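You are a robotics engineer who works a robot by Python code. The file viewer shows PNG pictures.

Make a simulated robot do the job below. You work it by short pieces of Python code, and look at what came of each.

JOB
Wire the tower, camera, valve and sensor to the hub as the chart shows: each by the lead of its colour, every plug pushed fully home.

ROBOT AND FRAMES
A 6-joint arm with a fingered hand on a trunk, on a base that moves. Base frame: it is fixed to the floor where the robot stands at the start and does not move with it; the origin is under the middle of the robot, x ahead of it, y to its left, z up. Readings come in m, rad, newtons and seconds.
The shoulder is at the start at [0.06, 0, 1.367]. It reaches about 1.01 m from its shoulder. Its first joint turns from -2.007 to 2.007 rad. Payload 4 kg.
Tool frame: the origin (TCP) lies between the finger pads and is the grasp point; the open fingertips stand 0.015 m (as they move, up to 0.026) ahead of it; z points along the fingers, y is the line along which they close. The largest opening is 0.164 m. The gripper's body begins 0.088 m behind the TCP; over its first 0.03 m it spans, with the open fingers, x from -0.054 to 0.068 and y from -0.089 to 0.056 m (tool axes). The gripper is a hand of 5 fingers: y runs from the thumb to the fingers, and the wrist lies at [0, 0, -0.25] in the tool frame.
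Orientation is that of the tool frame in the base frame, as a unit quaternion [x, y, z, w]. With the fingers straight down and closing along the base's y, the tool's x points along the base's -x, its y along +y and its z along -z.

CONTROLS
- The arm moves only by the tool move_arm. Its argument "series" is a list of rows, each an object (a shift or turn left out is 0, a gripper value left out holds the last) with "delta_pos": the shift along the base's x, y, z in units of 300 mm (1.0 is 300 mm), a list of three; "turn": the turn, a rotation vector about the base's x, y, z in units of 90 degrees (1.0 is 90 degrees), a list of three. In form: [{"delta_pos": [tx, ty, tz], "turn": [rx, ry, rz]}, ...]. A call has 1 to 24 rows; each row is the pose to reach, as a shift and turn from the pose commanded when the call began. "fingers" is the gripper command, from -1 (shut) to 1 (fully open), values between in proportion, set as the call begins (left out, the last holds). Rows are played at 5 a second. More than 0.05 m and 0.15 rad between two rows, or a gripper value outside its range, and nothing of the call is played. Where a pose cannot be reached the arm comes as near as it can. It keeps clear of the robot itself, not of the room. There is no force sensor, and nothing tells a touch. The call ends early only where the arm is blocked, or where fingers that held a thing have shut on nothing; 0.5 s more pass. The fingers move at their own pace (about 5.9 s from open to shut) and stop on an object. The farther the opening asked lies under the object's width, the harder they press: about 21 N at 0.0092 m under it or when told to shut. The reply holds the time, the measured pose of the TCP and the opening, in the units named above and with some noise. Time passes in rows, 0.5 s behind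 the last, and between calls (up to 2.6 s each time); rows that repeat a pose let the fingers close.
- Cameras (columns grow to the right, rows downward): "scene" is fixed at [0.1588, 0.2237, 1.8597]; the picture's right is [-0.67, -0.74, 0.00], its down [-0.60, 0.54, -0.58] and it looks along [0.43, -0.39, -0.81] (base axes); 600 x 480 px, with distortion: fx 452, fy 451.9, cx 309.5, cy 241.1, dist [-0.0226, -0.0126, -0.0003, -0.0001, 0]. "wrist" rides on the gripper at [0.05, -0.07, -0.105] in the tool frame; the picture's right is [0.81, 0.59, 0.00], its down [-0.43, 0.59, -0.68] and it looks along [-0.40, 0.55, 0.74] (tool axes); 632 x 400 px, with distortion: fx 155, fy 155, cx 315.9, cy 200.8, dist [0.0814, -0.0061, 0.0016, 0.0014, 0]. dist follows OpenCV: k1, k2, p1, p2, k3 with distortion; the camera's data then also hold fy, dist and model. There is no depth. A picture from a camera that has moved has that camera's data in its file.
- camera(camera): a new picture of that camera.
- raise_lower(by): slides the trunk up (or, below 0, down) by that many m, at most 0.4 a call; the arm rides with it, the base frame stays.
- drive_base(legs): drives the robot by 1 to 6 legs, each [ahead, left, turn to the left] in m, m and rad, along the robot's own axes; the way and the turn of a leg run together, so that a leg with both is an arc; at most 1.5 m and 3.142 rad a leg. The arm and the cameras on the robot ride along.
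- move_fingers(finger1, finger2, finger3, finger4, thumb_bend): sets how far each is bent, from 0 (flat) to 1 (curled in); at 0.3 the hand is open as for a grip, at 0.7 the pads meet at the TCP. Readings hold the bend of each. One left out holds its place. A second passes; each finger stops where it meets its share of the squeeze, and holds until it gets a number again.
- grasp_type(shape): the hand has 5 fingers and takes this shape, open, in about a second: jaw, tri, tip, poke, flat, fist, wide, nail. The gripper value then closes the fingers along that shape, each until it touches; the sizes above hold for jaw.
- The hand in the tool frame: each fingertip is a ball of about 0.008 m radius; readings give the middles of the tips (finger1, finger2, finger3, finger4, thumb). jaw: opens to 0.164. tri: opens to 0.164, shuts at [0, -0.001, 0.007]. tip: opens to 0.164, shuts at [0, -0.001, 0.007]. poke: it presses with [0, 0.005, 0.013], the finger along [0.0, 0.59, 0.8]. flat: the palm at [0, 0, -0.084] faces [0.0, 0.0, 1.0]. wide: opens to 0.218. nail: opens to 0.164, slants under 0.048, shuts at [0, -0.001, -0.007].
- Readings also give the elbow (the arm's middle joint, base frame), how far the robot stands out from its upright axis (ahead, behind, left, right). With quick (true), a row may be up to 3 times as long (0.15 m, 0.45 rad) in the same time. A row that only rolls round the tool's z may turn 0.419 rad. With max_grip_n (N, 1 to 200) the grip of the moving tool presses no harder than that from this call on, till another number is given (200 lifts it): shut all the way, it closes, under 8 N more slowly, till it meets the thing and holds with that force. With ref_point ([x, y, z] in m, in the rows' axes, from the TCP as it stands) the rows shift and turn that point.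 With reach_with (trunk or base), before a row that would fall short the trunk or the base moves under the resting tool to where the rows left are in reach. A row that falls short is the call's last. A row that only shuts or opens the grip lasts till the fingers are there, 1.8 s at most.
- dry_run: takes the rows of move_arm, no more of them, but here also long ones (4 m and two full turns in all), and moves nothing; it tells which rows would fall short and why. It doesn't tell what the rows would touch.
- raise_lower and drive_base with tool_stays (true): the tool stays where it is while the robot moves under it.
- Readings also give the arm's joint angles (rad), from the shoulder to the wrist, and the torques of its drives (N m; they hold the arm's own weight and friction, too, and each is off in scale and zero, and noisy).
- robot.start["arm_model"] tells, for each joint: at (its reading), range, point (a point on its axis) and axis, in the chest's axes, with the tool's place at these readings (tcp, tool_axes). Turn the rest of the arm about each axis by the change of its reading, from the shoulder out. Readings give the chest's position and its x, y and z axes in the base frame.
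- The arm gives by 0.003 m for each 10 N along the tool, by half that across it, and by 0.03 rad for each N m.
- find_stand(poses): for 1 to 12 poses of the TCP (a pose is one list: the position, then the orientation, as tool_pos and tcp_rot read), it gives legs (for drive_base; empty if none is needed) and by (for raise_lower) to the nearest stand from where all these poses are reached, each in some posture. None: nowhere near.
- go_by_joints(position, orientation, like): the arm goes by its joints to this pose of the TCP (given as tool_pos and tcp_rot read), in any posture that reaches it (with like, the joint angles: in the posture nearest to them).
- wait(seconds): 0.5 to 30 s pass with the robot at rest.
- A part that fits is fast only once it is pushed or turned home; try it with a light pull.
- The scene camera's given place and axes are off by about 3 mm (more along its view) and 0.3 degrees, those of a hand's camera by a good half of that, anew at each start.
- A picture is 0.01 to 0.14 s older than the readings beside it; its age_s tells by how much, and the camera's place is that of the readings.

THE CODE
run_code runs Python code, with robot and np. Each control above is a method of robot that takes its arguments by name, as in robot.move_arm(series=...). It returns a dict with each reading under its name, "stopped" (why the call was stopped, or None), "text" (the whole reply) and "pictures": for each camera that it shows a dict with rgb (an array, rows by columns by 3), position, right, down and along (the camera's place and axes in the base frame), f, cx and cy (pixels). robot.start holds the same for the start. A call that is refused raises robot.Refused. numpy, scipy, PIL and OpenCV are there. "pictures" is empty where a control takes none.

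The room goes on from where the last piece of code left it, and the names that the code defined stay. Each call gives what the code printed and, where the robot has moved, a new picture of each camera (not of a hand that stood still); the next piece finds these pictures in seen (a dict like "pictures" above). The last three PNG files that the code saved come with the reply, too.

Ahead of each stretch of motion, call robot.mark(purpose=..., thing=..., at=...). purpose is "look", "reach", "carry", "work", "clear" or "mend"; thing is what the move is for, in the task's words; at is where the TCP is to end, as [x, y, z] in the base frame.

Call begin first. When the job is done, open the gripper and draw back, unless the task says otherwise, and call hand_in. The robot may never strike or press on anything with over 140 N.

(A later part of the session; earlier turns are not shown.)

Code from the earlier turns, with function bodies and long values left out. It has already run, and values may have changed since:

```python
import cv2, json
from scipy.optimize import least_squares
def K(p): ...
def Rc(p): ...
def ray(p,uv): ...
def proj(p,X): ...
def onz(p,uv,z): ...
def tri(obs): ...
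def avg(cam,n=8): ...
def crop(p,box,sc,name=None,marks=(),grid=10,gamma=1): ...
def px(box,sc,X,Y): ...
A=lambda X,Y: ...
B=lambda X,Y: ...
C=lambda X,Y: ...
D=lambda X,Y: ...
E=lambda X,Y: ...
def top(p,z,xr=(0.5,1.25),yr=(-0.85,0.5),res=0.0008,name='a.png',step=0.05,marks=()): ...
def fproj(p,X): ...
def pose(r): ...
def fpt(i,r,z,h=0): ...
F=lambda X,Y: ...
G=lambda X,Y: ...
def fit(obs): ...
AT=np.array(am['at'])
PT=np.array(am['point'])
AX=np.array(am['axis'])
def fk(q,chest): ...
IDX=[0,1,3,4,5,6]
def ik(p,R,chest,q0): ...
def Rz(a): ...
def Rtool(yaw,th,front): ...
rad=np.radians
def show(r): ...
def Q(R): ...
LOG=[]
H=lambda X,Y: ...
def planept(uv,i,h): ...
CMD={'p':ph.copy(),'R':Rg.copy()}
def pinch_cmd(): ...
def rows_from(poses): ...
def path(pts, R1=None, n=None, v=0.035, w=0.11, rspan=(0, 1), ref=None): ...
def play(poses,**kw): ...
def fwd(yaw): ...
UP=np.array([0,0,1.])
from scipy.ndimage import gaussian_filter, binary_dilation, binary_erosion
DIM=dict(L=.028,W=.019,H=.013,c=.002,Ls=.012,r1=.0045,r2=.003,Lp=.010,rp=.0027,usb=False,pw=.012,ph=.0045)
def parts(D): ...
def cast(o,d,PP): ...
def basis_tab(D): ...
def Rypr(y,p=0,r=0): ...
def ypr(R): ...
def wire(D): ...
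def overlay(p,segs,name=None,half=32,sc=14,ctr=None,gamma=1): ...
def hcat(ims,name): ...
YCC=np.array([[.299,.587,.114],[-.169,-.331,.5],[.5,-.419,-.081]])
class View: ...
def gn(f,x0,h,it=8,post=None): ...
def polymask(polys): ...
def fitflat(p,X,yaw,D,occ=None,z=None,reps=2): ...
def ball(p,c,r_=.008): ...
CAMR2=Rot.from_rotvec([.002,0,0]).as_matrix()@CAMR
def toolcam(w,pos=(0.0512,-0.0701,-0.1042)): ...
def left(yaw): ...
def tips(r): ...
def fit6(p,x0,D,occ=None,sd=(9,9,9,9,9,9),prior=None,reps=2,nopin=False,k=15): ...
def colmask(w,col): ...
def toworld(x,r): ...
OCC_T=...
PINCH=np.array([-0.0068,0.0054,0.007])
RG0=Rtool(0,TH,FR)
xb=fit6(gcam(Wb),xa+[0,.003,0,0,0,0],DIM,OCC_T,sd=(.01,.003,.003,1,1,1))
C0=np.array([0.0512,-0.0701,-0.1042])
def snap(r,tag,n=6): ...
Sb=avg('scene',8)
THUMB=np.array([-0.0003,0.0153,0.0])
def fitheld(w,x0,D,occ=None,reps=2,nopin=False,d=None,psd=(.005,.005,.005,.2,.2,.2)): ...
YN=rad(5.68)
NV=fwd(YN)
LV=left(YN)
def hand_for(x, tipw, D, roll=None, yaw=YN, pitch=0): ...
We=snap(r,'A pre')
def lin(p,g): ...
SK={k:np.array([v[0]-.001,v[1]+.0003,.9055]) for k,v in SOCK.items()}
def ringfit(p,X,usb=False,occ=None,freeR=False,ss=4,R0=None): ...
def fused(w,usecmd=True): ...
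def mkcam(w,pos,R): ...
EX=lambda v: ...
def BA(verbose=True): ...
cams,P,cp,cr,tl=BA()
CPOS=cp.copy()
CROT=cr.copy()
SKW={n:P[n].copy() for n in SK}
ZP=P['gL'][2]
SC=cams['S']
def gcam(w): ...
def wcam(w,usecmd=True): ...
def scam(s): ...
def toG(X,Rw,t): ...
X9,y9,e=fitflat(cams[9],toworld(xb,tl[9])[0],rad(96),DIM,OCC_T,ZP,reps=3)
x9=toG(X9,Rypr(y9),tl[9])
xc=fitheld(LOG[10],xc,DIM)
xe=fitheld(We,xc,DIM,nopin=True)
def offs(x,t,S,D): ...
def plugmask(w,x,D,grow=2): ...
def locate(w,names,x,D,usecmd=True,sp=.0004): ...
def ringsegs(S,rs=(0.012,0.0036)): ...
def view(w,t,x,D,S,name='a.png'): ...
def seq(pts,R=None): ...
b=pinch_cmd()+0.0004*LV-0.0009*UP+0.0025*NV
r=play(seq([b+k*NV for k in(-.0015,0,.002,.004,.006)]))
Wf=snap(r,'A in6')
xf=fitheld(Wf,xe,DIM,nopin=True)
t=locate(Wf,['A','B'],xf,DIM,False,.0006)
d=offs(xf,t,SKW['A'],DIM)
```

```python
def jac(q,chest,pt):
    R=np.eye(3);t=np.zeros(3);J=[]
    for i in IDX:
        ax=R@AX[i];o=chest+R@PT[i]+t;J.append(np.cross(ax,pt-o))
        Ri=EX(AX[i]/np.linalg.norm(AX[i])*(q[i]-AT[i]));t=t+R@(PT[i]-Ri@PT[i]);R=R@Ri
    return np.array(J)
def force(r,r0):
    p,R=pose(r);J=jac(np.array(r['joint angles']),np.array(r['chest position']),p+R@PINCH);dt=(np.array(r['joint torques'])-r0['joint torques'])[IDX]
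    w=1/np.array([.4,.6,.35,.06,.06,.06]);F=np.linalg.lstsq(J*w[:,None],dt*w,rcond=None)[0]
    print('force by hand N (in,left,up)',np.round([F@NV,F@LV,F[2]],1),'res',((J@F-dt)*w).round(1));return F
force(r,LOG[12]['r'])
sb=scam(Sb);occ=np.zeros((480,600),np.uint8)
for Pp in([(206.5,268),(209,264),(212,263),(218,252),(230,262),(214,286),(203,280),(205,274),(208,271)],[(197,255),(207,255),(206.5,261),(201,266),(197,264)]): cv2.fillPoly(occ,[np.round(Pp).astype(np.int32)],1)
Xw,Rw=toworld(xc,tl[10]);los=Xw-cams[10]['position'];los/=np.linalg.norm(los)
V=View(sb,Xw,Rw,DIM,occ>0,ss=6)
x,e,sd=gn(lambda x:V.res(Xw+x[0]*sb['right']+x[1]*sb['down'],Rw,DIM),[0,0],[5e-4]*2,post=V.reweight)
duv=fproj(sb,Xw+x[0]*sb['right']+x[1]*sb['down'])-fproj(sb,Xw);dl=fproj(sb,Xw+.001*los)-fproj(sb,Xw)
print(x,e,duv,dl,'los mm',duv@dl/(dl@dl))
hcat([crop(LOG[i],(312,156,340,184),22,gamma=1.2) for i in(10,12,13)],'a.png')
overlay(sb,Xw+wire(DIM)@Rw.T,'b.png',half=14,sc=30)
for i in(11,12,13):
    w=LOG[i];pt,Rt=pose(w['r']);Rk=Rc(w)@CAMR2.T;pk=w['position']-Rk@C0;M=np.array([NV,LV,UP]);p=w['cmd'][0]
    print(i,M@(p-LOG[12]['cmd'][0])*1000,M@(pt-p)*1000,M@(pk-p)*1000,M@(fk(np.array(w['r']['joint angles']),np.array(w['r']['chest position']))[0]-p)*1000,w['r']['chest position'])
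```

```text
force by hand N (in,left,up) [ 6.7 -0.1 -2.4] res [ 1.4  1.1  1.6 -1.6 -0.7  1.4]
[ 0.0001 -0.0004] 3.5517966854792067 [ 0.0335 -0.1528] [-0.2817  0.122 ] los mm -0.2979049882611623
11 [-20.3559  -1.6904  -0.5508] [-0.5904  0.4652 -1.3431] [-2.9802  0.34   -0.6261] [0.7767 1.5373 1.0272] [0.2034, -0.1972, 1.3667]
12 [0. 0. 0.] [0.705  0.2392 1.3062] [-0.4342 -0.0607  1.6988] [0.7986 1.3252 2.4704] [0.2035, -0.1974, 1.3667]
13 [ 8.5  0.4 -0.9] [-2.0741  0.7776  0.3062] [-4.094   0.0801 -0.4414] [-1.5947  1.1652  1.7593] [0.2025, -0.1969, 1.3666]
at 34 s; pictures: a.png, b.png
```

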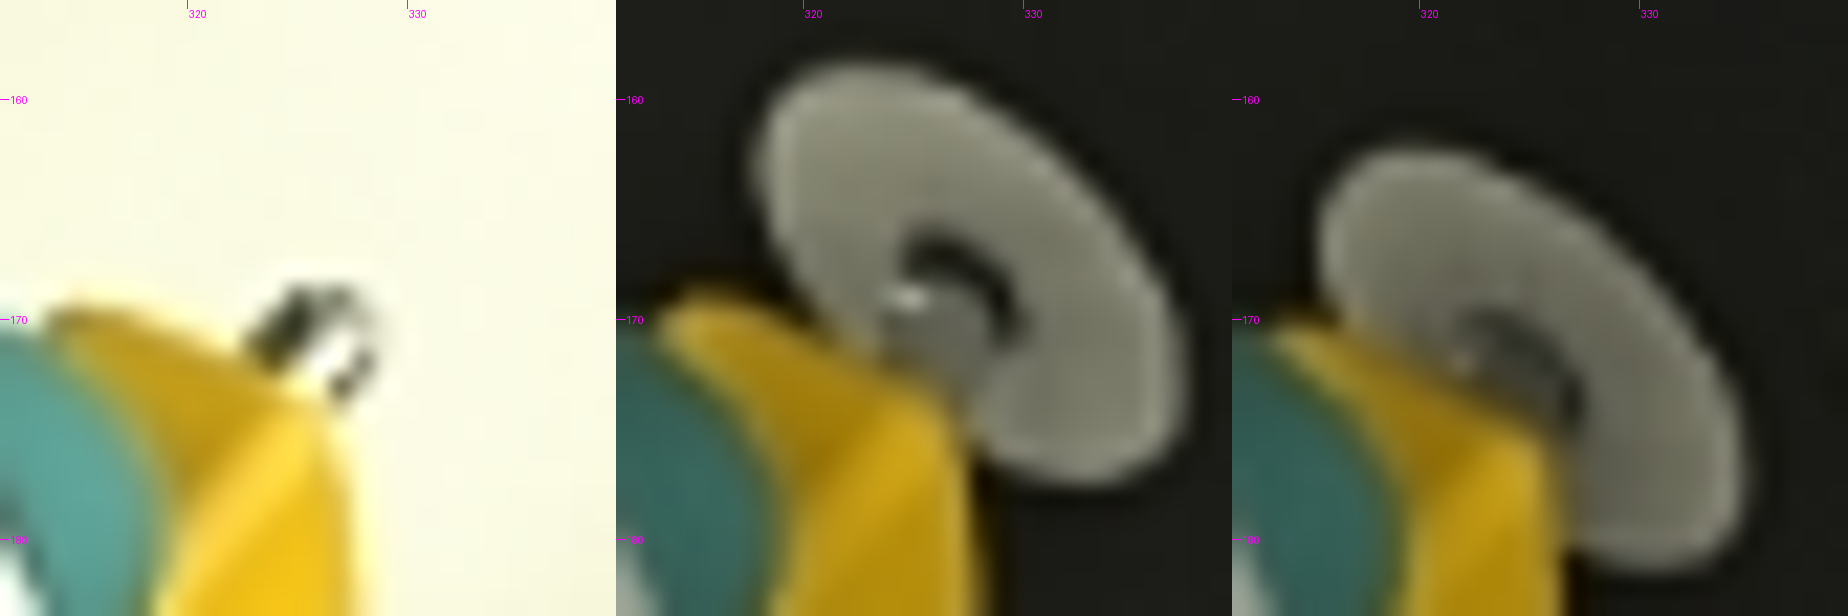

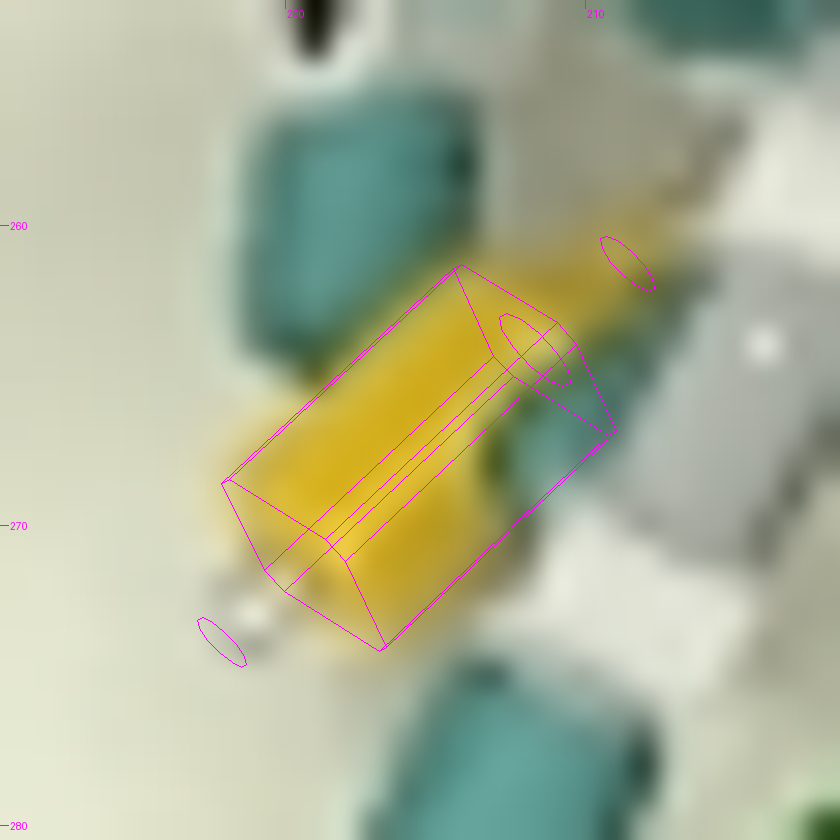

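```python
Wf2=avg('wrist',24)
for w in(LOG[12],Wf2):
    Y=(w['rgb']@YCC[0]);print('    ',np.arange(318,333))
    for v in range(163,179): print(v,Y[v,318:333].round().astype(int))
def stretch(w,lo,hi):
    t=dict(w);t['rgb']=np.repeat(((w['rgb']@YCC[0]-lo)/(hi-lo)*255)[...,None],3,-1);return t
hcat([crop(stretch(w,20,170),(312,156,340,184),30) for w in(LOG[12],Wf2)],'a.png')
o=dict(Wf2);o['rgb']=np.stack([LOG[12]['rgb'][...,0],Wf2['rgb'][...,0],Wf2['rgb'][...,0]],-1);crop(o,(275,150,350,225),14,'b.png')
c=gcam(Wf);X_=xf[:3]+Rypr(*xf[3:])[:,0]*.0095
print([fproj(c,X_+Rz(rad(10))@e_*.001)-fproj(c,X_) for e_ in np.eye(3)])
```

```text
[318 319 320 321 322 323 324 325 326 327 328 329 330 331 332]
163 [106 158 148 146 146 144 144 144 143 144 146 149 152 156  93]
164 [ 94 155 146 144 141 142 141 138 136 138 140 142 142 147 151]
165 [ 62 152 144 142 142 141 140 138 133 135 135 135 136 139 145]
166 [ 36 138 137 135 136 137 139 105  92 107 126 130 131 131 135]
167 [ 31  85 136 132 130 133 124  67  40  44  81 118 130 131 133]
168 [ 25  42 121 131 129 129 126  76  69  56  38  69 124 133 134]
169 [ 39  25  71 128 128 127 148 173 122 111  78  31 114 131 132]
170 [124  85  54 101 129 126 102 112 111 114 111  50  85 126 128]
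171 [141 138 119 103 127 134 105 107 112 113 110  79 100 124 128]
172 [140 140 140 136 131 124  98 102 110 114 112 119 129 127 132]
173 [138 137 138 141 141 136 130 125 119 109 117 134 129 127 133]
174 [137 135 136 138 139 141 152 154 139 110 131 137 130 127 133]
175 [134 132 133 135 137 147 163 171 164 129 133 139 132 131 136]
176 [118 132 129 129 141 157 167 171 169 128  87 131 143 138 140]
177 [104 125 126 134 150 162 169 169 164 148  35  50  81 106 126]
178 [103 118 131 145 157 165 167 160 158 156  38  29  31  31  34]
     [318 319 320 321 322 323 324 325 326 327 328 329 330 331 332]
163 [133 148 145 145 132  94  41  31  32  35  37  37  37  37  38]
164 [143 137 136 137 139 146 142  98  52  31  33  36  37  37  38]
165 [137 133 131 131 132 137 140 139 121  79  36  32  36  38  37]
166 [133 130 128 127 126 128 130 131 136 141 107  41  32  36  37]
167 [129 125 124 122 120 123 124 125 129 130 134 101  44  32  36]
168 [127 122 120 117 113 117 121 116 122 123 127 133 116  43  32]
169 [125 120 116 114 114 113 118 113 121 121 122 125 136 105  37]
170 [123 116 107 112  92  77  76  96 115 118 118 120 127 137  90]
171 [120 113 102 103  96  86  66  67  86 115 115 117 119 128 132]
172 [118 113 104 102 116  84  76  72  65  97 114 115 116 122 131]
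173 [130 125 115 104  91  78  79  78  78  59 109 117 117 123 128]
174 [131 129 128 125 112  97  87  78  79  50 102 117 118 124 129]
175 [128 129 128 129 129 130 124 105  82  72 102 115 118 124 128]
176 [115 129 126 126 130 148 159 149 105  93 104 110 114 120 124]
177 [100 120 124 127 140 156 167 166 118 102 107 111 114 120 123]
178 [ 98 108 125 137 152 161 166 164 124 100 105 111 115 121 125]
[array([ 0.5565, -0.623 ]), array([-0.2104, -0.725 ]), array([0.7644, 0.241 ])]
at 34 s; pictures: a.png, b.png
```

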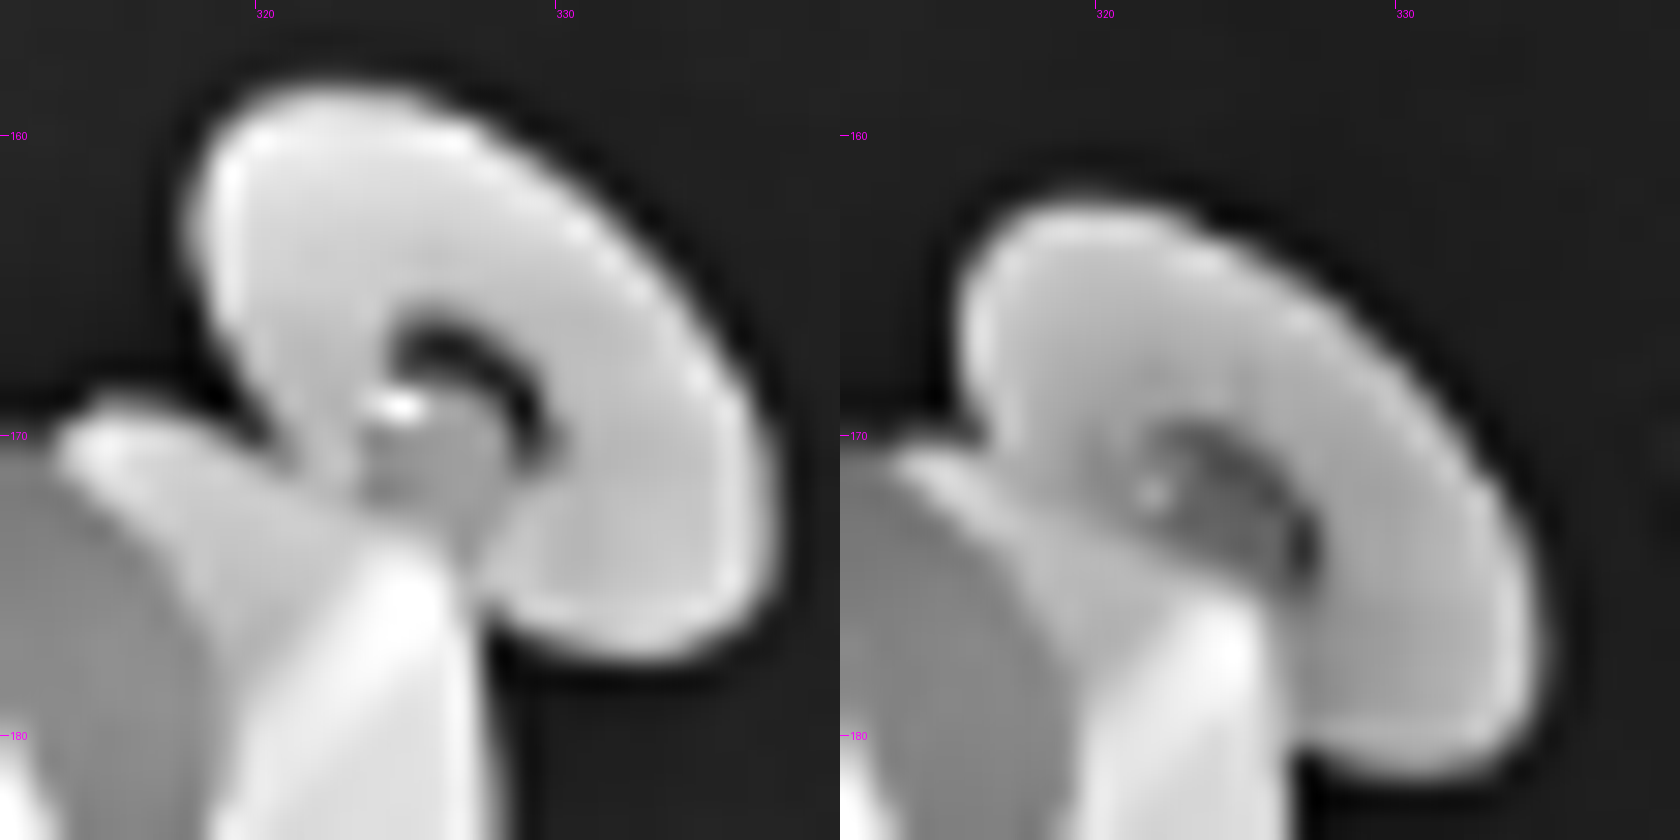

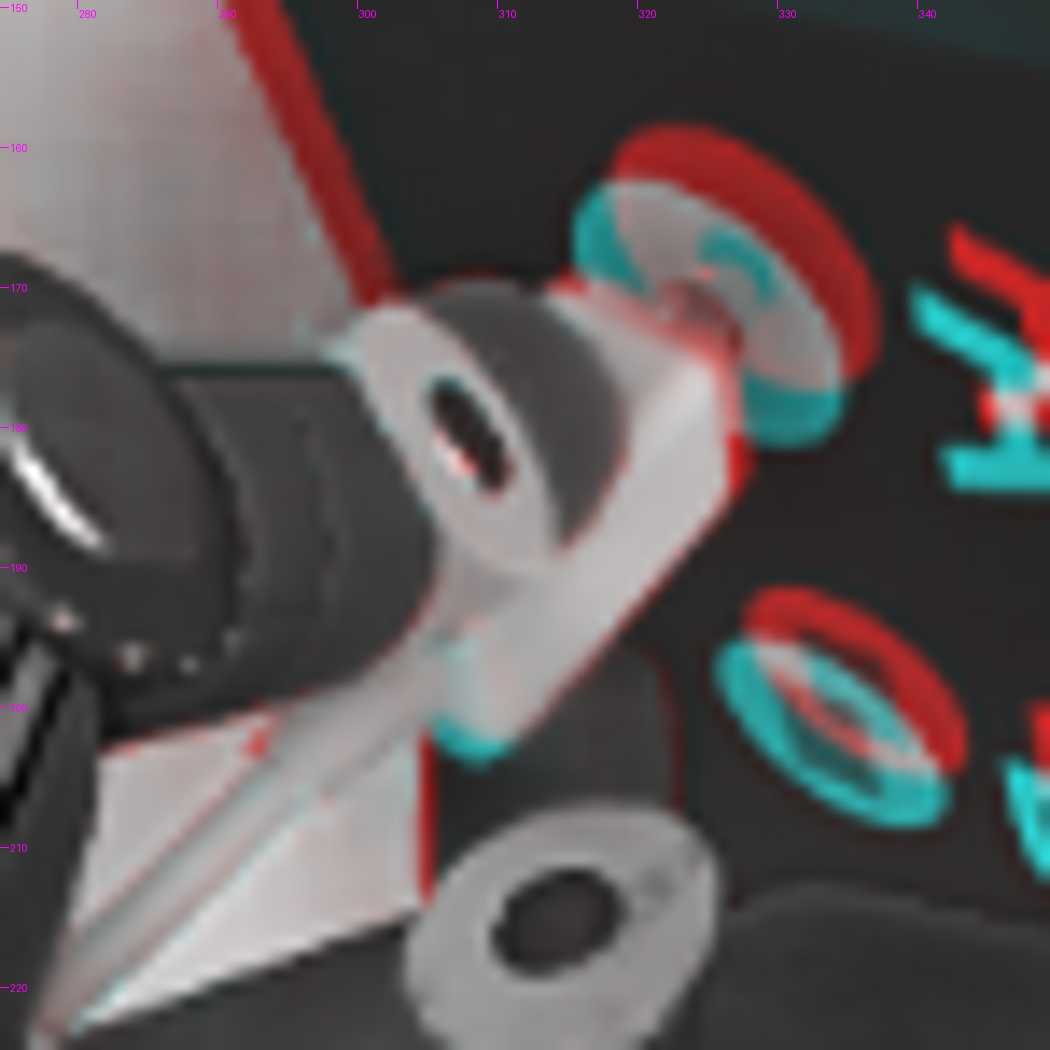

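```python
from scipy.ndimage import map_coordinates
def holefit(w,t,S,x,D,pin=True,rh=.0031,hc=None):
    c=mkcam(w,t[0]+t[1]@CPOS,t[1]@CROT);uv=fproj(c,S);ss=8;x0,y0=(uv-7).astype(int);n=15
    U,V=np.meshgrid(x0-.5+(np.arange(n*ss)+.5)/ss,y0-.5+(np.arange(n*ss)+.5)/ss)
    d=ray(c,np.stack([U,V],-1).reshape(-1,2));Pp=c['position']+d*((S-c['position'])@NV/(d@NV))[:,None]-S
    a=(Pp@LV).reshape(n*ss,-1);b=Pp[:,2].reshape(n*ss,-1);d0=S-c['position'];sh=np.array([d0@LV,d0[2]]);sh/=np.linalg.norm(sh)
    m=np.hypot(a,b)[ss//2::ss,ss//2::ss]<.007
    if pin:
        bm=np.zeros((400,632),np.uint8);Wr=wire(D).reshape(-1,3);cv2.fillConvexPoly(bm,cv2.convexHull(np.round(fproj(gcam(w),x[:3]+Wr[Wr[:,0]<=1e-6]@Rypr(*x[3:]).T)).astype(np.int32)),1);m&=bm[y0:y0+n,x0:x0+n]==0
    y=(w['rgb'][y0:y0+n,x0:x0+n]@YCC[0])[m];uu,vv=np.meshgrid(np.arange(n)-7,np.arange(n)-7)
    def f(z,pr=False):
        if pin:
            s=np.maximum((a-z[0])*sh[0]+(b-z[1])*sh[1],0);pn=np.hypot(a-z[0]-s*sh[0],b-z[1]-s*sh[1])<D['rp'];hole=(np.hypot(a,b)<rh)&~pn;q=(-(a-z[0])*sh[1]+(b-z[1])*sh[0])/D['rp']
            Bm=np.stack([~(pn|hole),hole,pn,pn*q,pn*q*q],-1)
        else: hole=np.hypot(a-z[0],b-z[1])<z[2];Bm=np.stack([~hole,hole],-1)
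        Bm=gaussian_filter(Bm.reshape(n,ss,n,ss,-1).mean((1,3)),(.35,.35,0))[m];A_=np.c_[Bm,Bm[:,0]*uu[m],Bm[:,0]*vv[m]]
        yy=y
        if hc is not None: yy=y-hc*A_[:,1];A_=np.delete(A_,1,1)
        co=np.linalg.lstsq(A_,yy,rcond=None)[0]
        if pr: print(co.round(1))
        return A_@co-yy
    z,e,sd=gn(f,[-.0005,-.0005] if pin else [0,0,.003],[2e-4]*(2 if pin else 3),it=15);f(z,True);print(z*1000,e,sd*1000);return z
holefit(LOG[11],tl[11],SKW['A'],xe,DIM,False)
t12=locate(LOG[12],['A','B'],xe,DIM);holefit(LOG[12],t12,SKW['A'],xe,DIM,hc=40)
t13=locate(LOG[13],['A','B'],xf,DIM,False,.0006);holefit(LOG[13],t13,SKW['A'],xf,DIM,hc=36)
```

```text
[172.   57.8  -0.1   0.1]
[-0.3885 -0.2171  3.4737] 4.266846589293386 [0.0195 0.0181 0.0157]
locate [-0.56 -0.35 -0.23 -0.09  0.13 -0.1 ] [-0.5  0.4  0.1  0. ] [np.float64(8.7), np.float64(8.5)]
[131.7 108.9  12.5  13.8  -0.3  -1.5]
[-2.9887 -1.037 ] 10.104971907633253 [0.1203 0.1918]
locate [-0.11 -1.1   0.31  0.14 -0.01  0.13] [ 0.2  1.  -0.1 -0.9] [np.float64(8.4), np.float64(7.7)]
[106.6  73.8   9.3  16.2   2.   -3. ]
[-0.3573 -0.4243] 7.053703848211162 [0.1278 0.1327]
at 34 s; pictures: none, as the robot has not moved
```

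```python
r=robot.wait(seconds=1.0); print(r['time'],r['joint torques']); force(r,LOG[12]['r']); tips(r)
Wg=snap(r,'A hold'); xg=fitheld(Wg,xf,DIM,nopin=True)
def diffim(a,b,name='b.png'):
    o=dict(a);o['rgb']=np.stack([a['rgb'][...,0],b['rgb'][...,0],b['rgb'][...,0]],-1);crop(o,(275,150,350,225),12,name)
diffim(LOG[13],Wg)
```

```text
34.9 [0.13, -26.54, 0.28, -7.33, -0.11, -1.58, 0.04]
force by hand N (in,left,up) [ 5.3 -0.3 -1. ] res [ 1.4  1.4  1.7 -1.7 -0.8  0.4]
f3 [  2.7 -11.9  -4.6] thumb [ 0.4 14.2  1.3] f4 [-25.7  11.   53.8] [0.15, 0.08, 0.61, 1.0, 0.7] None
A hold 14
plug mm [20.29  2.82 -5.48] ypr deg [ 4.6 -2.4 10. ] tip [29.75  3.59 -5.88] rms 5.8
at 35 s; pictures: scene, wrist, b.png
```

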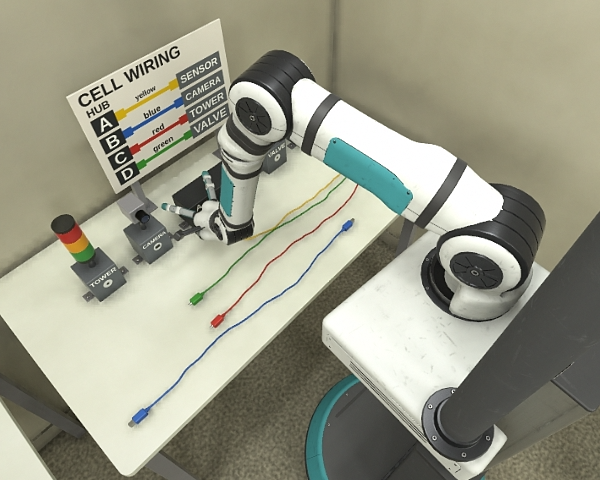

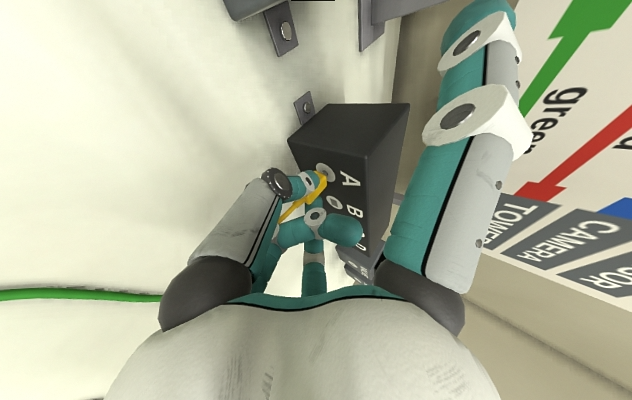

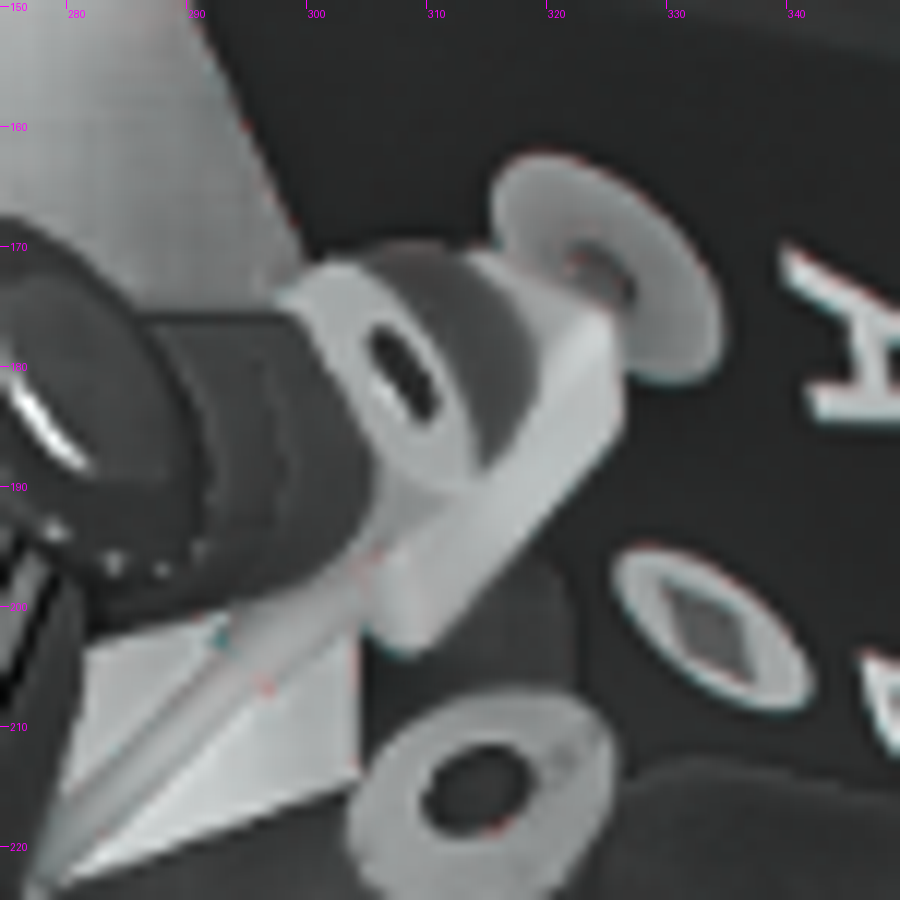

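```python
r=robot.move_fingers(finger3=0.76); print(r['time'],r['joint torques']); force(r,LOG[12]['r']); tips(r)
Wh=snap(r,'A firmer'); xh=fitheld(Wh,xg,DIM,nopin=True); diffim(Wg,Wh)
```

```text
35.9 [-0.08, -26.54, 0.11, -7.02, -0.18, -1.56, 0.06]
force by hand N (in,left,up) [ 4.5  0.2 -0.3] res [ 1.   1.2  1.3 -1.3 -0.6  0.1]
f3 [  3.3 -11.2  -2.9] thumb [ 0.4 15.9 -0.4] f4 [-25.7  11.   53.8] [0.15, 0.08, 0.62, 1.0, 0.7] None
A firmer 15
plug mm [20.78  3.09 -5.37] ypr deg [ 6.1 -1.5  4.3] tip [30.22  4.09 -5.62] rms 5.7
at 36 s; pictures: scene, wrist, b.png
```

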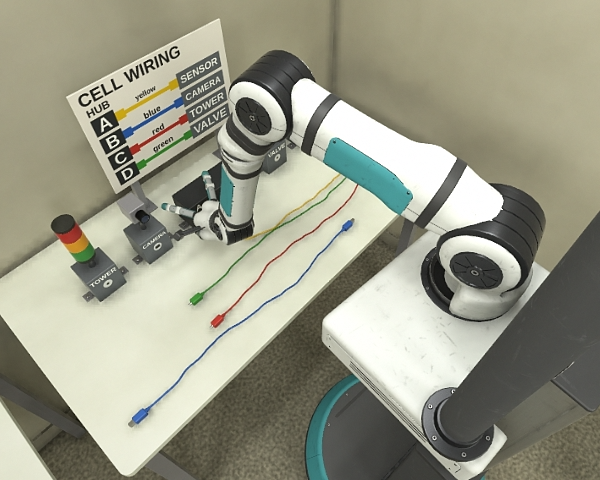

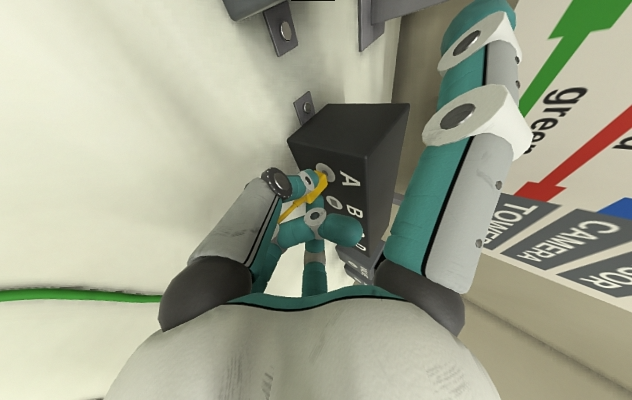

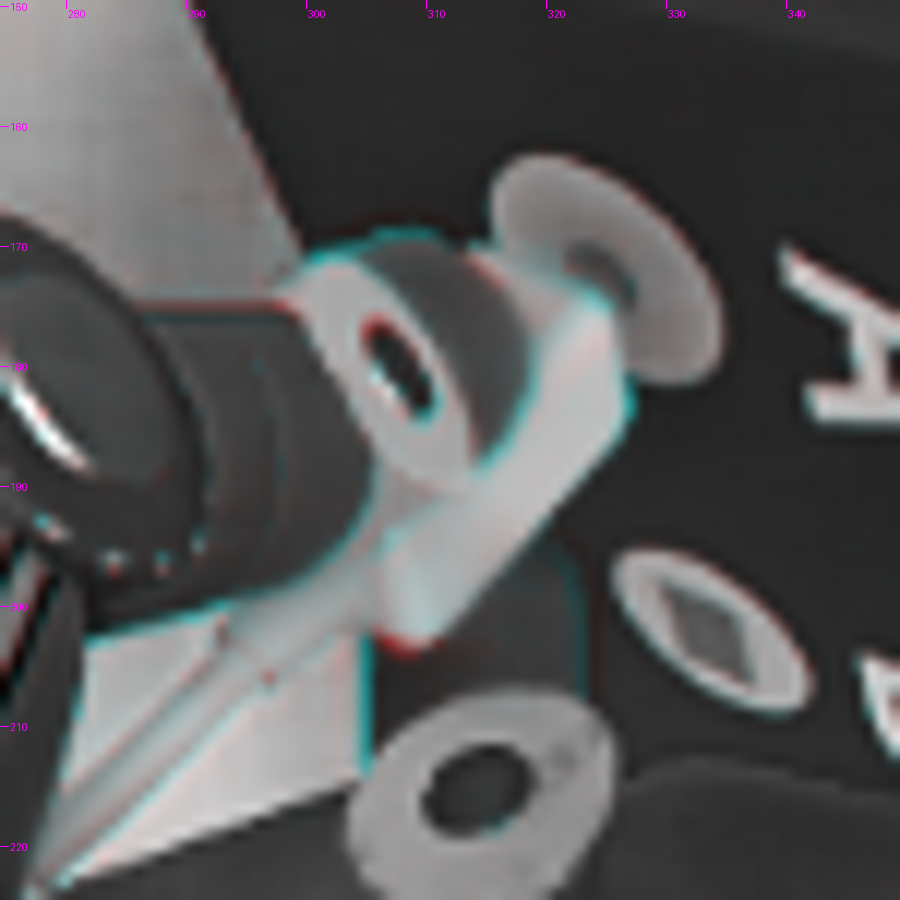

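```python
THUMB=np.array([0.0002,0.0160,-0.0005]); DTH=0.0139
def fitin(w,x0,D,t,S,occ=None):
    occ=OCC_T if occ is None else occ; d=DTH-.0075+D['W']/2
    p=gcam(w);x=np.array(x0,float);prior=x.copy()
    def cross(x):
        Xw,Rw=toworld(x,t);gap=(S-Xw)@NV/(Rw[:,0]@NV);q=Xw+Rw[:,0]*gap-S;return gap,q@LV,q[2],Rw
    for rep in range(2):
        V=View(p,x[:3],Rypr(*x[3:]),D,occ,nopin=True,ss=4)
        def f(x):
            R=Rypr(*x[3:6]);Dx={**D,'W':D['W']+3e-4,'H':D['H']+3e-4};c=cross(x)
            return np.r_[V.res(x[:3],R,Dx),15*(x-prior)/np.array((.005,.005,.005,.2,.2,.2)),(R[:,1]@(THUMB-x[:3])-d)*3e5,c[1]*2e5,c[2]*2e5]
        x,e,s_=gn(f,x,[2.5e-4]*3+[.015]*3,post=V.reweight)
    c=cross(x)
    print('IN: plug mm',(x[:3]*1000).round(2),np.degrees(x[3:]).round(1),'gap,left,up',np.round(np.array(c[:3])*1000,2),'ypr to socket',np.degrees(ypr(c[3])-[YN,0,0]).round(1),'rms',round(e,1))
    return x,c[0]
for w,x in((Wg,xg),(Wh,xh)):
    t=locate(w,['A','B'],x,DIM,False,.0006);xi,gap=fitin(w,x,DIM,t,SKW['A'])
b=pinch_cmd()
r=play(seq([b+k*(0.004*NV-0.0004*LV) for k in(.33,.66,1)])); tips(r); force(r,LOG[12]['r'])
Wi=snap(r,'A in10'); xf=fitheld(Wi,xi,DIM,nopin=True); t=locate(Wi,['A','B'],xf,DIM,False,.0006); d=offs(xf,t,SKW['A'],DIM); xi,gap=fitin(Wi,xf,DIM,t,SKW['A']); view(Wi,t,xi,DIM,SKW['A']); diffim(Wh,Wi)
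```

```text
locate [-0.23 -1.04  0.42  0.   -0.03  0.08] [ 0.1  0.8  0.1 -0.6] [np.float64(8.4), np.float64(8.1)]
IN: plug mm [18.67  4.76 -3.92] [ 7.8 -0.8 10. ] gap,left,up [ 8.96 -0.06  0.1 ] ypr to socket [-2.3 -1.5  9.9] rms 6.0
locate [-0.05 -1.15  0.25  0.22  0.    0.15] [ 0.3  1.1 -0.2 -1. ] [np.float64(8.3), np.float64(8.0)]
IN: plug mm [19.42  4.95 -3.92] [ 8.5 -0.1  4.8] gap,left,up [ 7.82 -0.05  0.03] ypr to socket [-1.7 -0.7  4.7] rms 5.9
t 37.1 stopped None err mm [-3.9 -0.5  0.2] rot err [-0.0033 -0.0001 -0.0027] tq [-0.09, -26.62, 0.05, -7.59, -0.43, -1.65, 0.16]
f3 [  2.7 -10.7  -3.4] thumb [-0.2 18.3 -0.7] f4 [-25.7  11.   53.8] [0.15, 0.08, 0.63, 1.0, 0.69] None
force by hand N (in,left,up) [ 6.6  1.  -1.4] res [ 0.1  0.9  0.4 -0.4 -0.3 -1.7]
A in10 16
plug mm [18.8   3.91 -5.43] ypr deg [4.6 1.8 5.9] tip [28.26  4.67 -5.13] rms 5.6
locate [ 0.1  -0.44 -0.22  0.16  0.04  0.28] [ 0.   0.8 -0.  -1. ] [np.float64(7.7), np.float64(8.7)]
tip-socket mm (in,left,up) [ 3.28 -1.73 -1.26] ypr [-5.5  1.2  5.6]
IN: plug mm [18.03  4.91 -4.47] [7.7 4.7 8.2] gap,left,up [ 6.76  0.02 -0.02] ypr to socket [-2.4  4.   8. ] rms 5.5
at 37 s; pictures: scene, wrist, a.png, b.png
```

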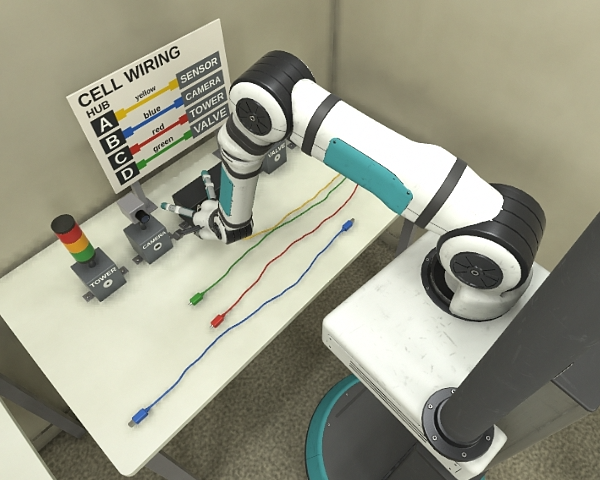

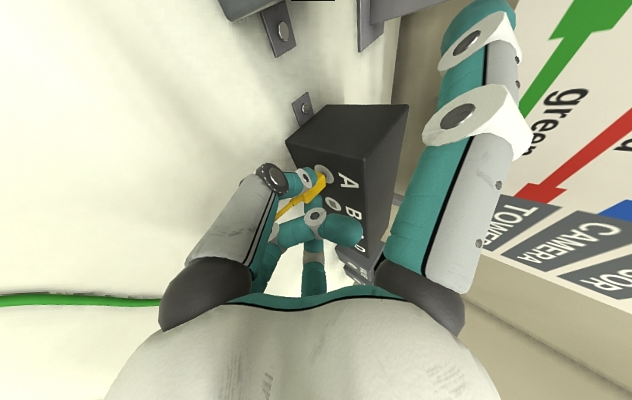

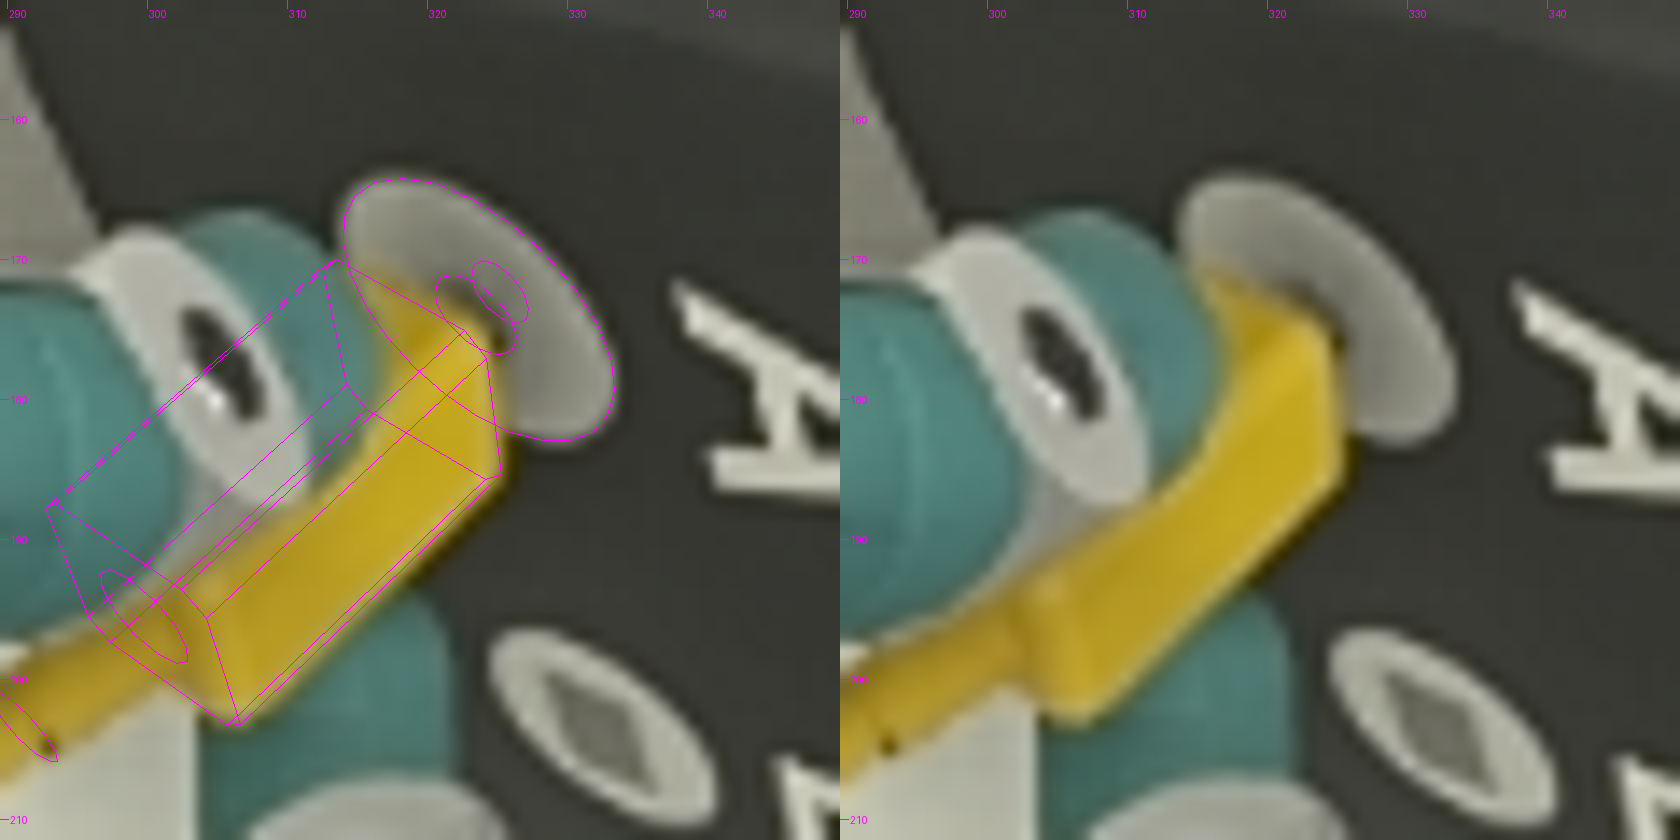

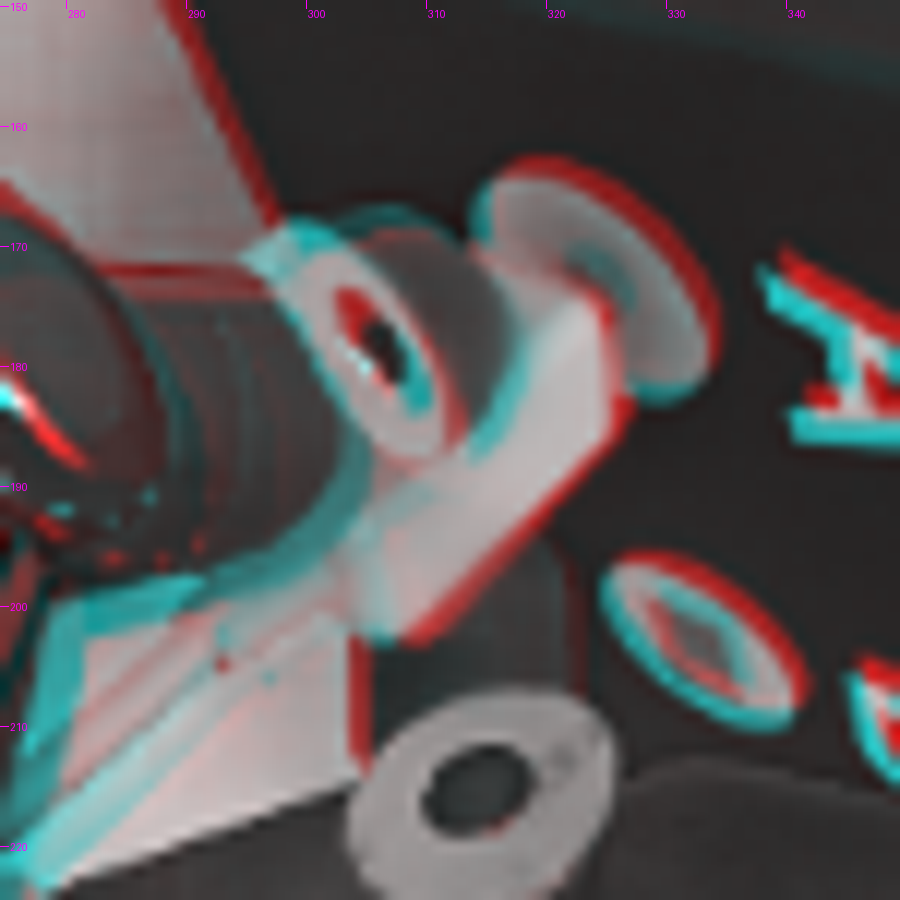

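```python
def thumb_disc(w):
    Y=w['rgb']@YCC[0];T0=(LOG[12]['rgb']@YCC[0])[172:190,301:315].astype(np.float32)
    up=lambda a:cv2.resize(a.astype(np.float32),None,fx=8,fy=8,interpolation=cv2.INTER_CUBIC)
    R_=w['rgb'][...,0];T0=LOG[12]['rgb'][172:190,301:315,0]
    m=np.zeros((18*8,14*8),np.float32);cv2.ellipse(m,(int(6.6*8),int(8.9*8)),(int(9.5*8),int(5*8)),57,0,360,1,-1)
    s=cv2.matchTemplate(up(R_[158:200,287:325]),up(T0),cv2.TM_CCOEFF_NORMED,mask=m);j=np.unravel_index(np.nanargmax(s),s.shape)
    return np.array([j[1]/8-14,j[0]/8-14])
def setthumb(w):
    global THUMB,OCC_T
    s=thumb_disc(w);c=mkcam(w,CPOS,CROT)
    def pl(uv): d=ray(c,uv);return CPOS+d*(0.012-CPOS[0])/d[0]
    dd=RG0@(pl(np.array([308,180.3])+s)-pl([308,180.3]))
    THUMB=np.array([0,0.0151,0])+1.25*dd
    OCC_T=polymask([np.array([(200,160),(272,165),(281,169.5),(285,173),(298,172.5),(302,169.5),(310,168.5),(317,173.5),(320,180.5),(318,188.5),(312,193.5),(297,200.5),(285,204.5),(283,300),(200,300)])+s,[(255,225),(302,213),(307,208),(315,205),(323,207),(328,211),(350,213),(365,230),(365,300),(255,300)]])
    print('thumb shift px',s,'->',(THUMB*1000).round(1))
for w in(LOG[8],LOG[9],LOG[10],LOG[13],Wh,Wi): setthumb(w)
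xf=fitheld(Wi,xi,DIM,nopin=True); d=offs(xf,t,SKW['A'],DIM); xi,gap=fitin(Wi,xf,DIM,t,SKW['A']); view(Wi,t,xi,DIM,SKW['A'])
```

```text
thumb shift px [-0.625 -0.375] -> [-0.6 15.8 -0. ]
thumb shift px [-1.    -1.125] -> [-0.4 16.3 -0.5]
thumb shift px [-0.125  0.   ] -> [-0.2 15.2  0.1]
thumb shift px [0.   0.25] -> [-0.3 15.1  0.2]
thumb shift px [-0.25  -0.375] -> [ 0.  15.4 -0.2]
thumb shift px [-2.625 -2.875] -> [-1.  18.2 -1.2]
plug mm [16.66  6.35 -3.31] ypr deg [6.3 3.2 6. ] tip [26.09  7.39 -2.78] rms 5.6
tip-socket mm (in,left,up) [1.65 1.33 1.1 ] ypr [-3.8  2.6  5.8]
IN: plug mm [17.12  5.4  -3.97] [3.1 0.5 5.7] gap,left,up [7.6  0.02 0.  ] ypr to socket [-7.1 -0.   5.5] rms 5.6
at 37 s; pictures: a.png
```

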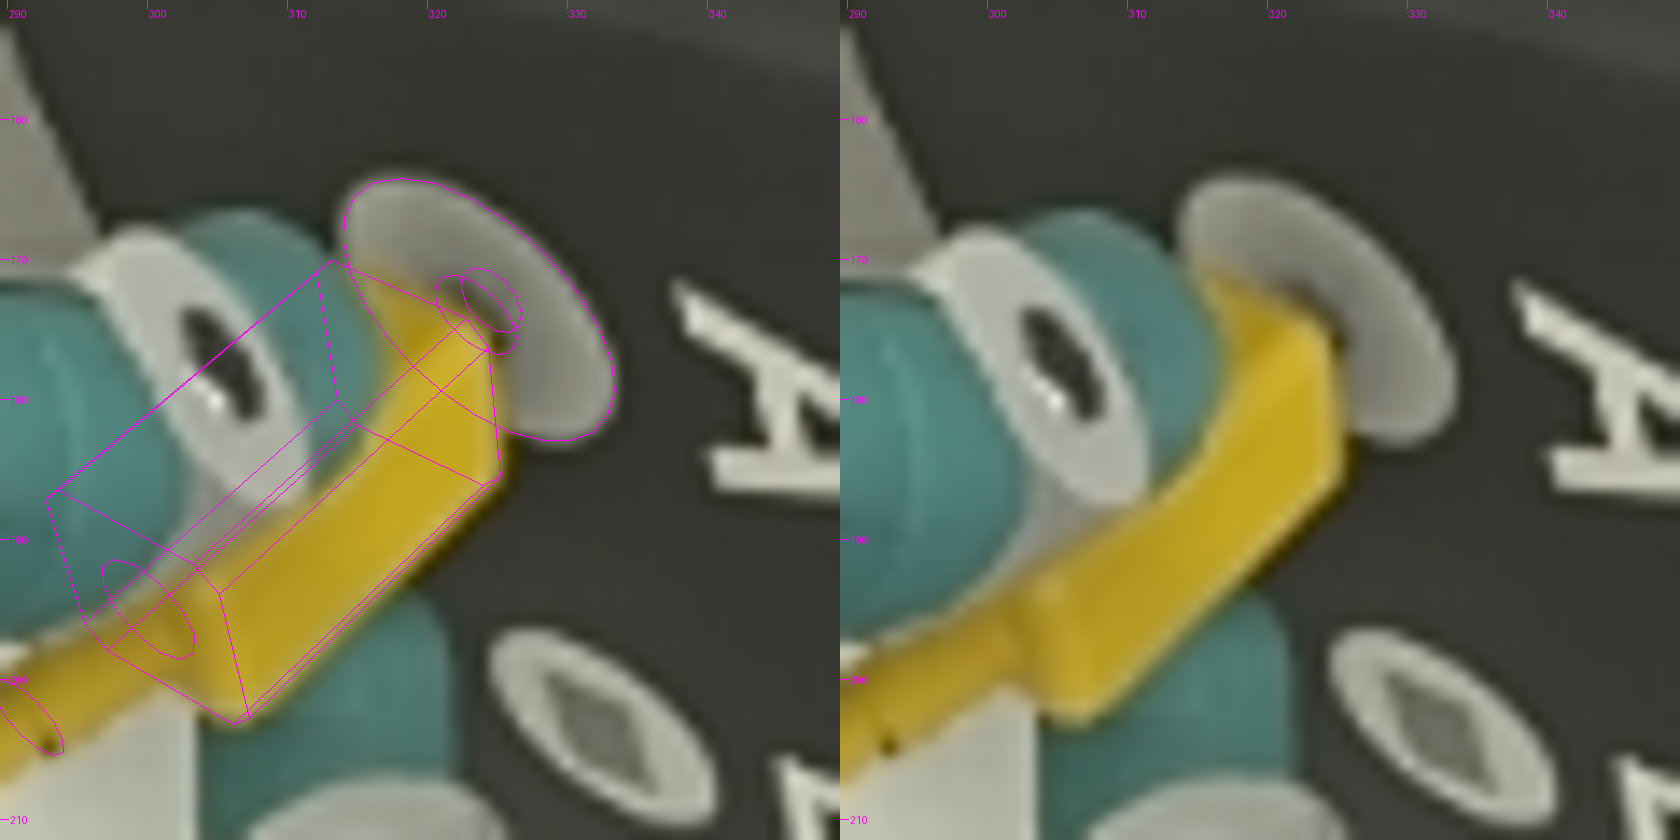

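```python
def check(r,tag,x,D,names,r0=None,prev=None):
    tips(r)
    if r0 is not None: force(r,r0)
    w=snap(r,tag);setthumb(w);x=fitheld(w,x,D,nopin=True);t=locate(w,names,x,D,False,.0006);offs(x,t,SKW[names[0]],D)
    x,gap=fitin(w,x,D,t,SKW[names[0]]);view(w,t,x,D,SKW[names[0]]);w['x']=x;w['t']=t
    return x,t,gap
b=pinch_cmd()
r=play(seq([b+k*(0.001*NV-0.0027*LV+0.0003*UP) for k in(.33,.66,1)]))
xi,t,gap=check(r,'A straight',xi,DIM,['A','B'],LOG[12]['r']); diffim(LOG[-2],LOG[-1])
```

```text
t 38.2 stopped None err mm [-3.6  1.3 -0.3] rot err [ 0.0002  0.0006 -0.0011] tq [0.63, -27.62, -0.03, -8.6, -0.14, -2.01, 0.12]
f3 [  4.2 -13.2  -3.2] thumb [-0.2 14.5  0.5] f4 [-25.7  11.   53.8] [0.15, 0.08, 0.62, 1.0, 0.71] None
force by hand N (in,left,up) [ 7.7 -0.9 -1. ] res [ 1.5  1.5  1.8 -1.8 -0.8 -1.3]
A straight 17
thumb shift px [0.125 0.625] -> [-0.4 14.9  0.5]
plug mm [16.61  5.29 -3.43] ypr deg [14.2  0.3 10.3] tip [25.82  7.62 -3.39] rms 6.1
locate [ 0.27 -0.58  0.22  0.01 -0.03  0.34] [-0.1  0.8  0.3 -0.9] [np.float64(8.9), np.float64(9.2)]
tip-socket mm (in,left,up) [ 2.59 -0.23  0.4 ] ypr [ 4.  -0.4 10.3]
IN: plug mm [16.72  5.54 -3.71] [15.2  0.1  7.6] gap,left,up [ 6.77 -0.07  0.11] ypr to socket [ 5.1 -0.6  7.6] rms 6.4
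at 38 s; pictures: scene, wrist, a.png, b.png
```

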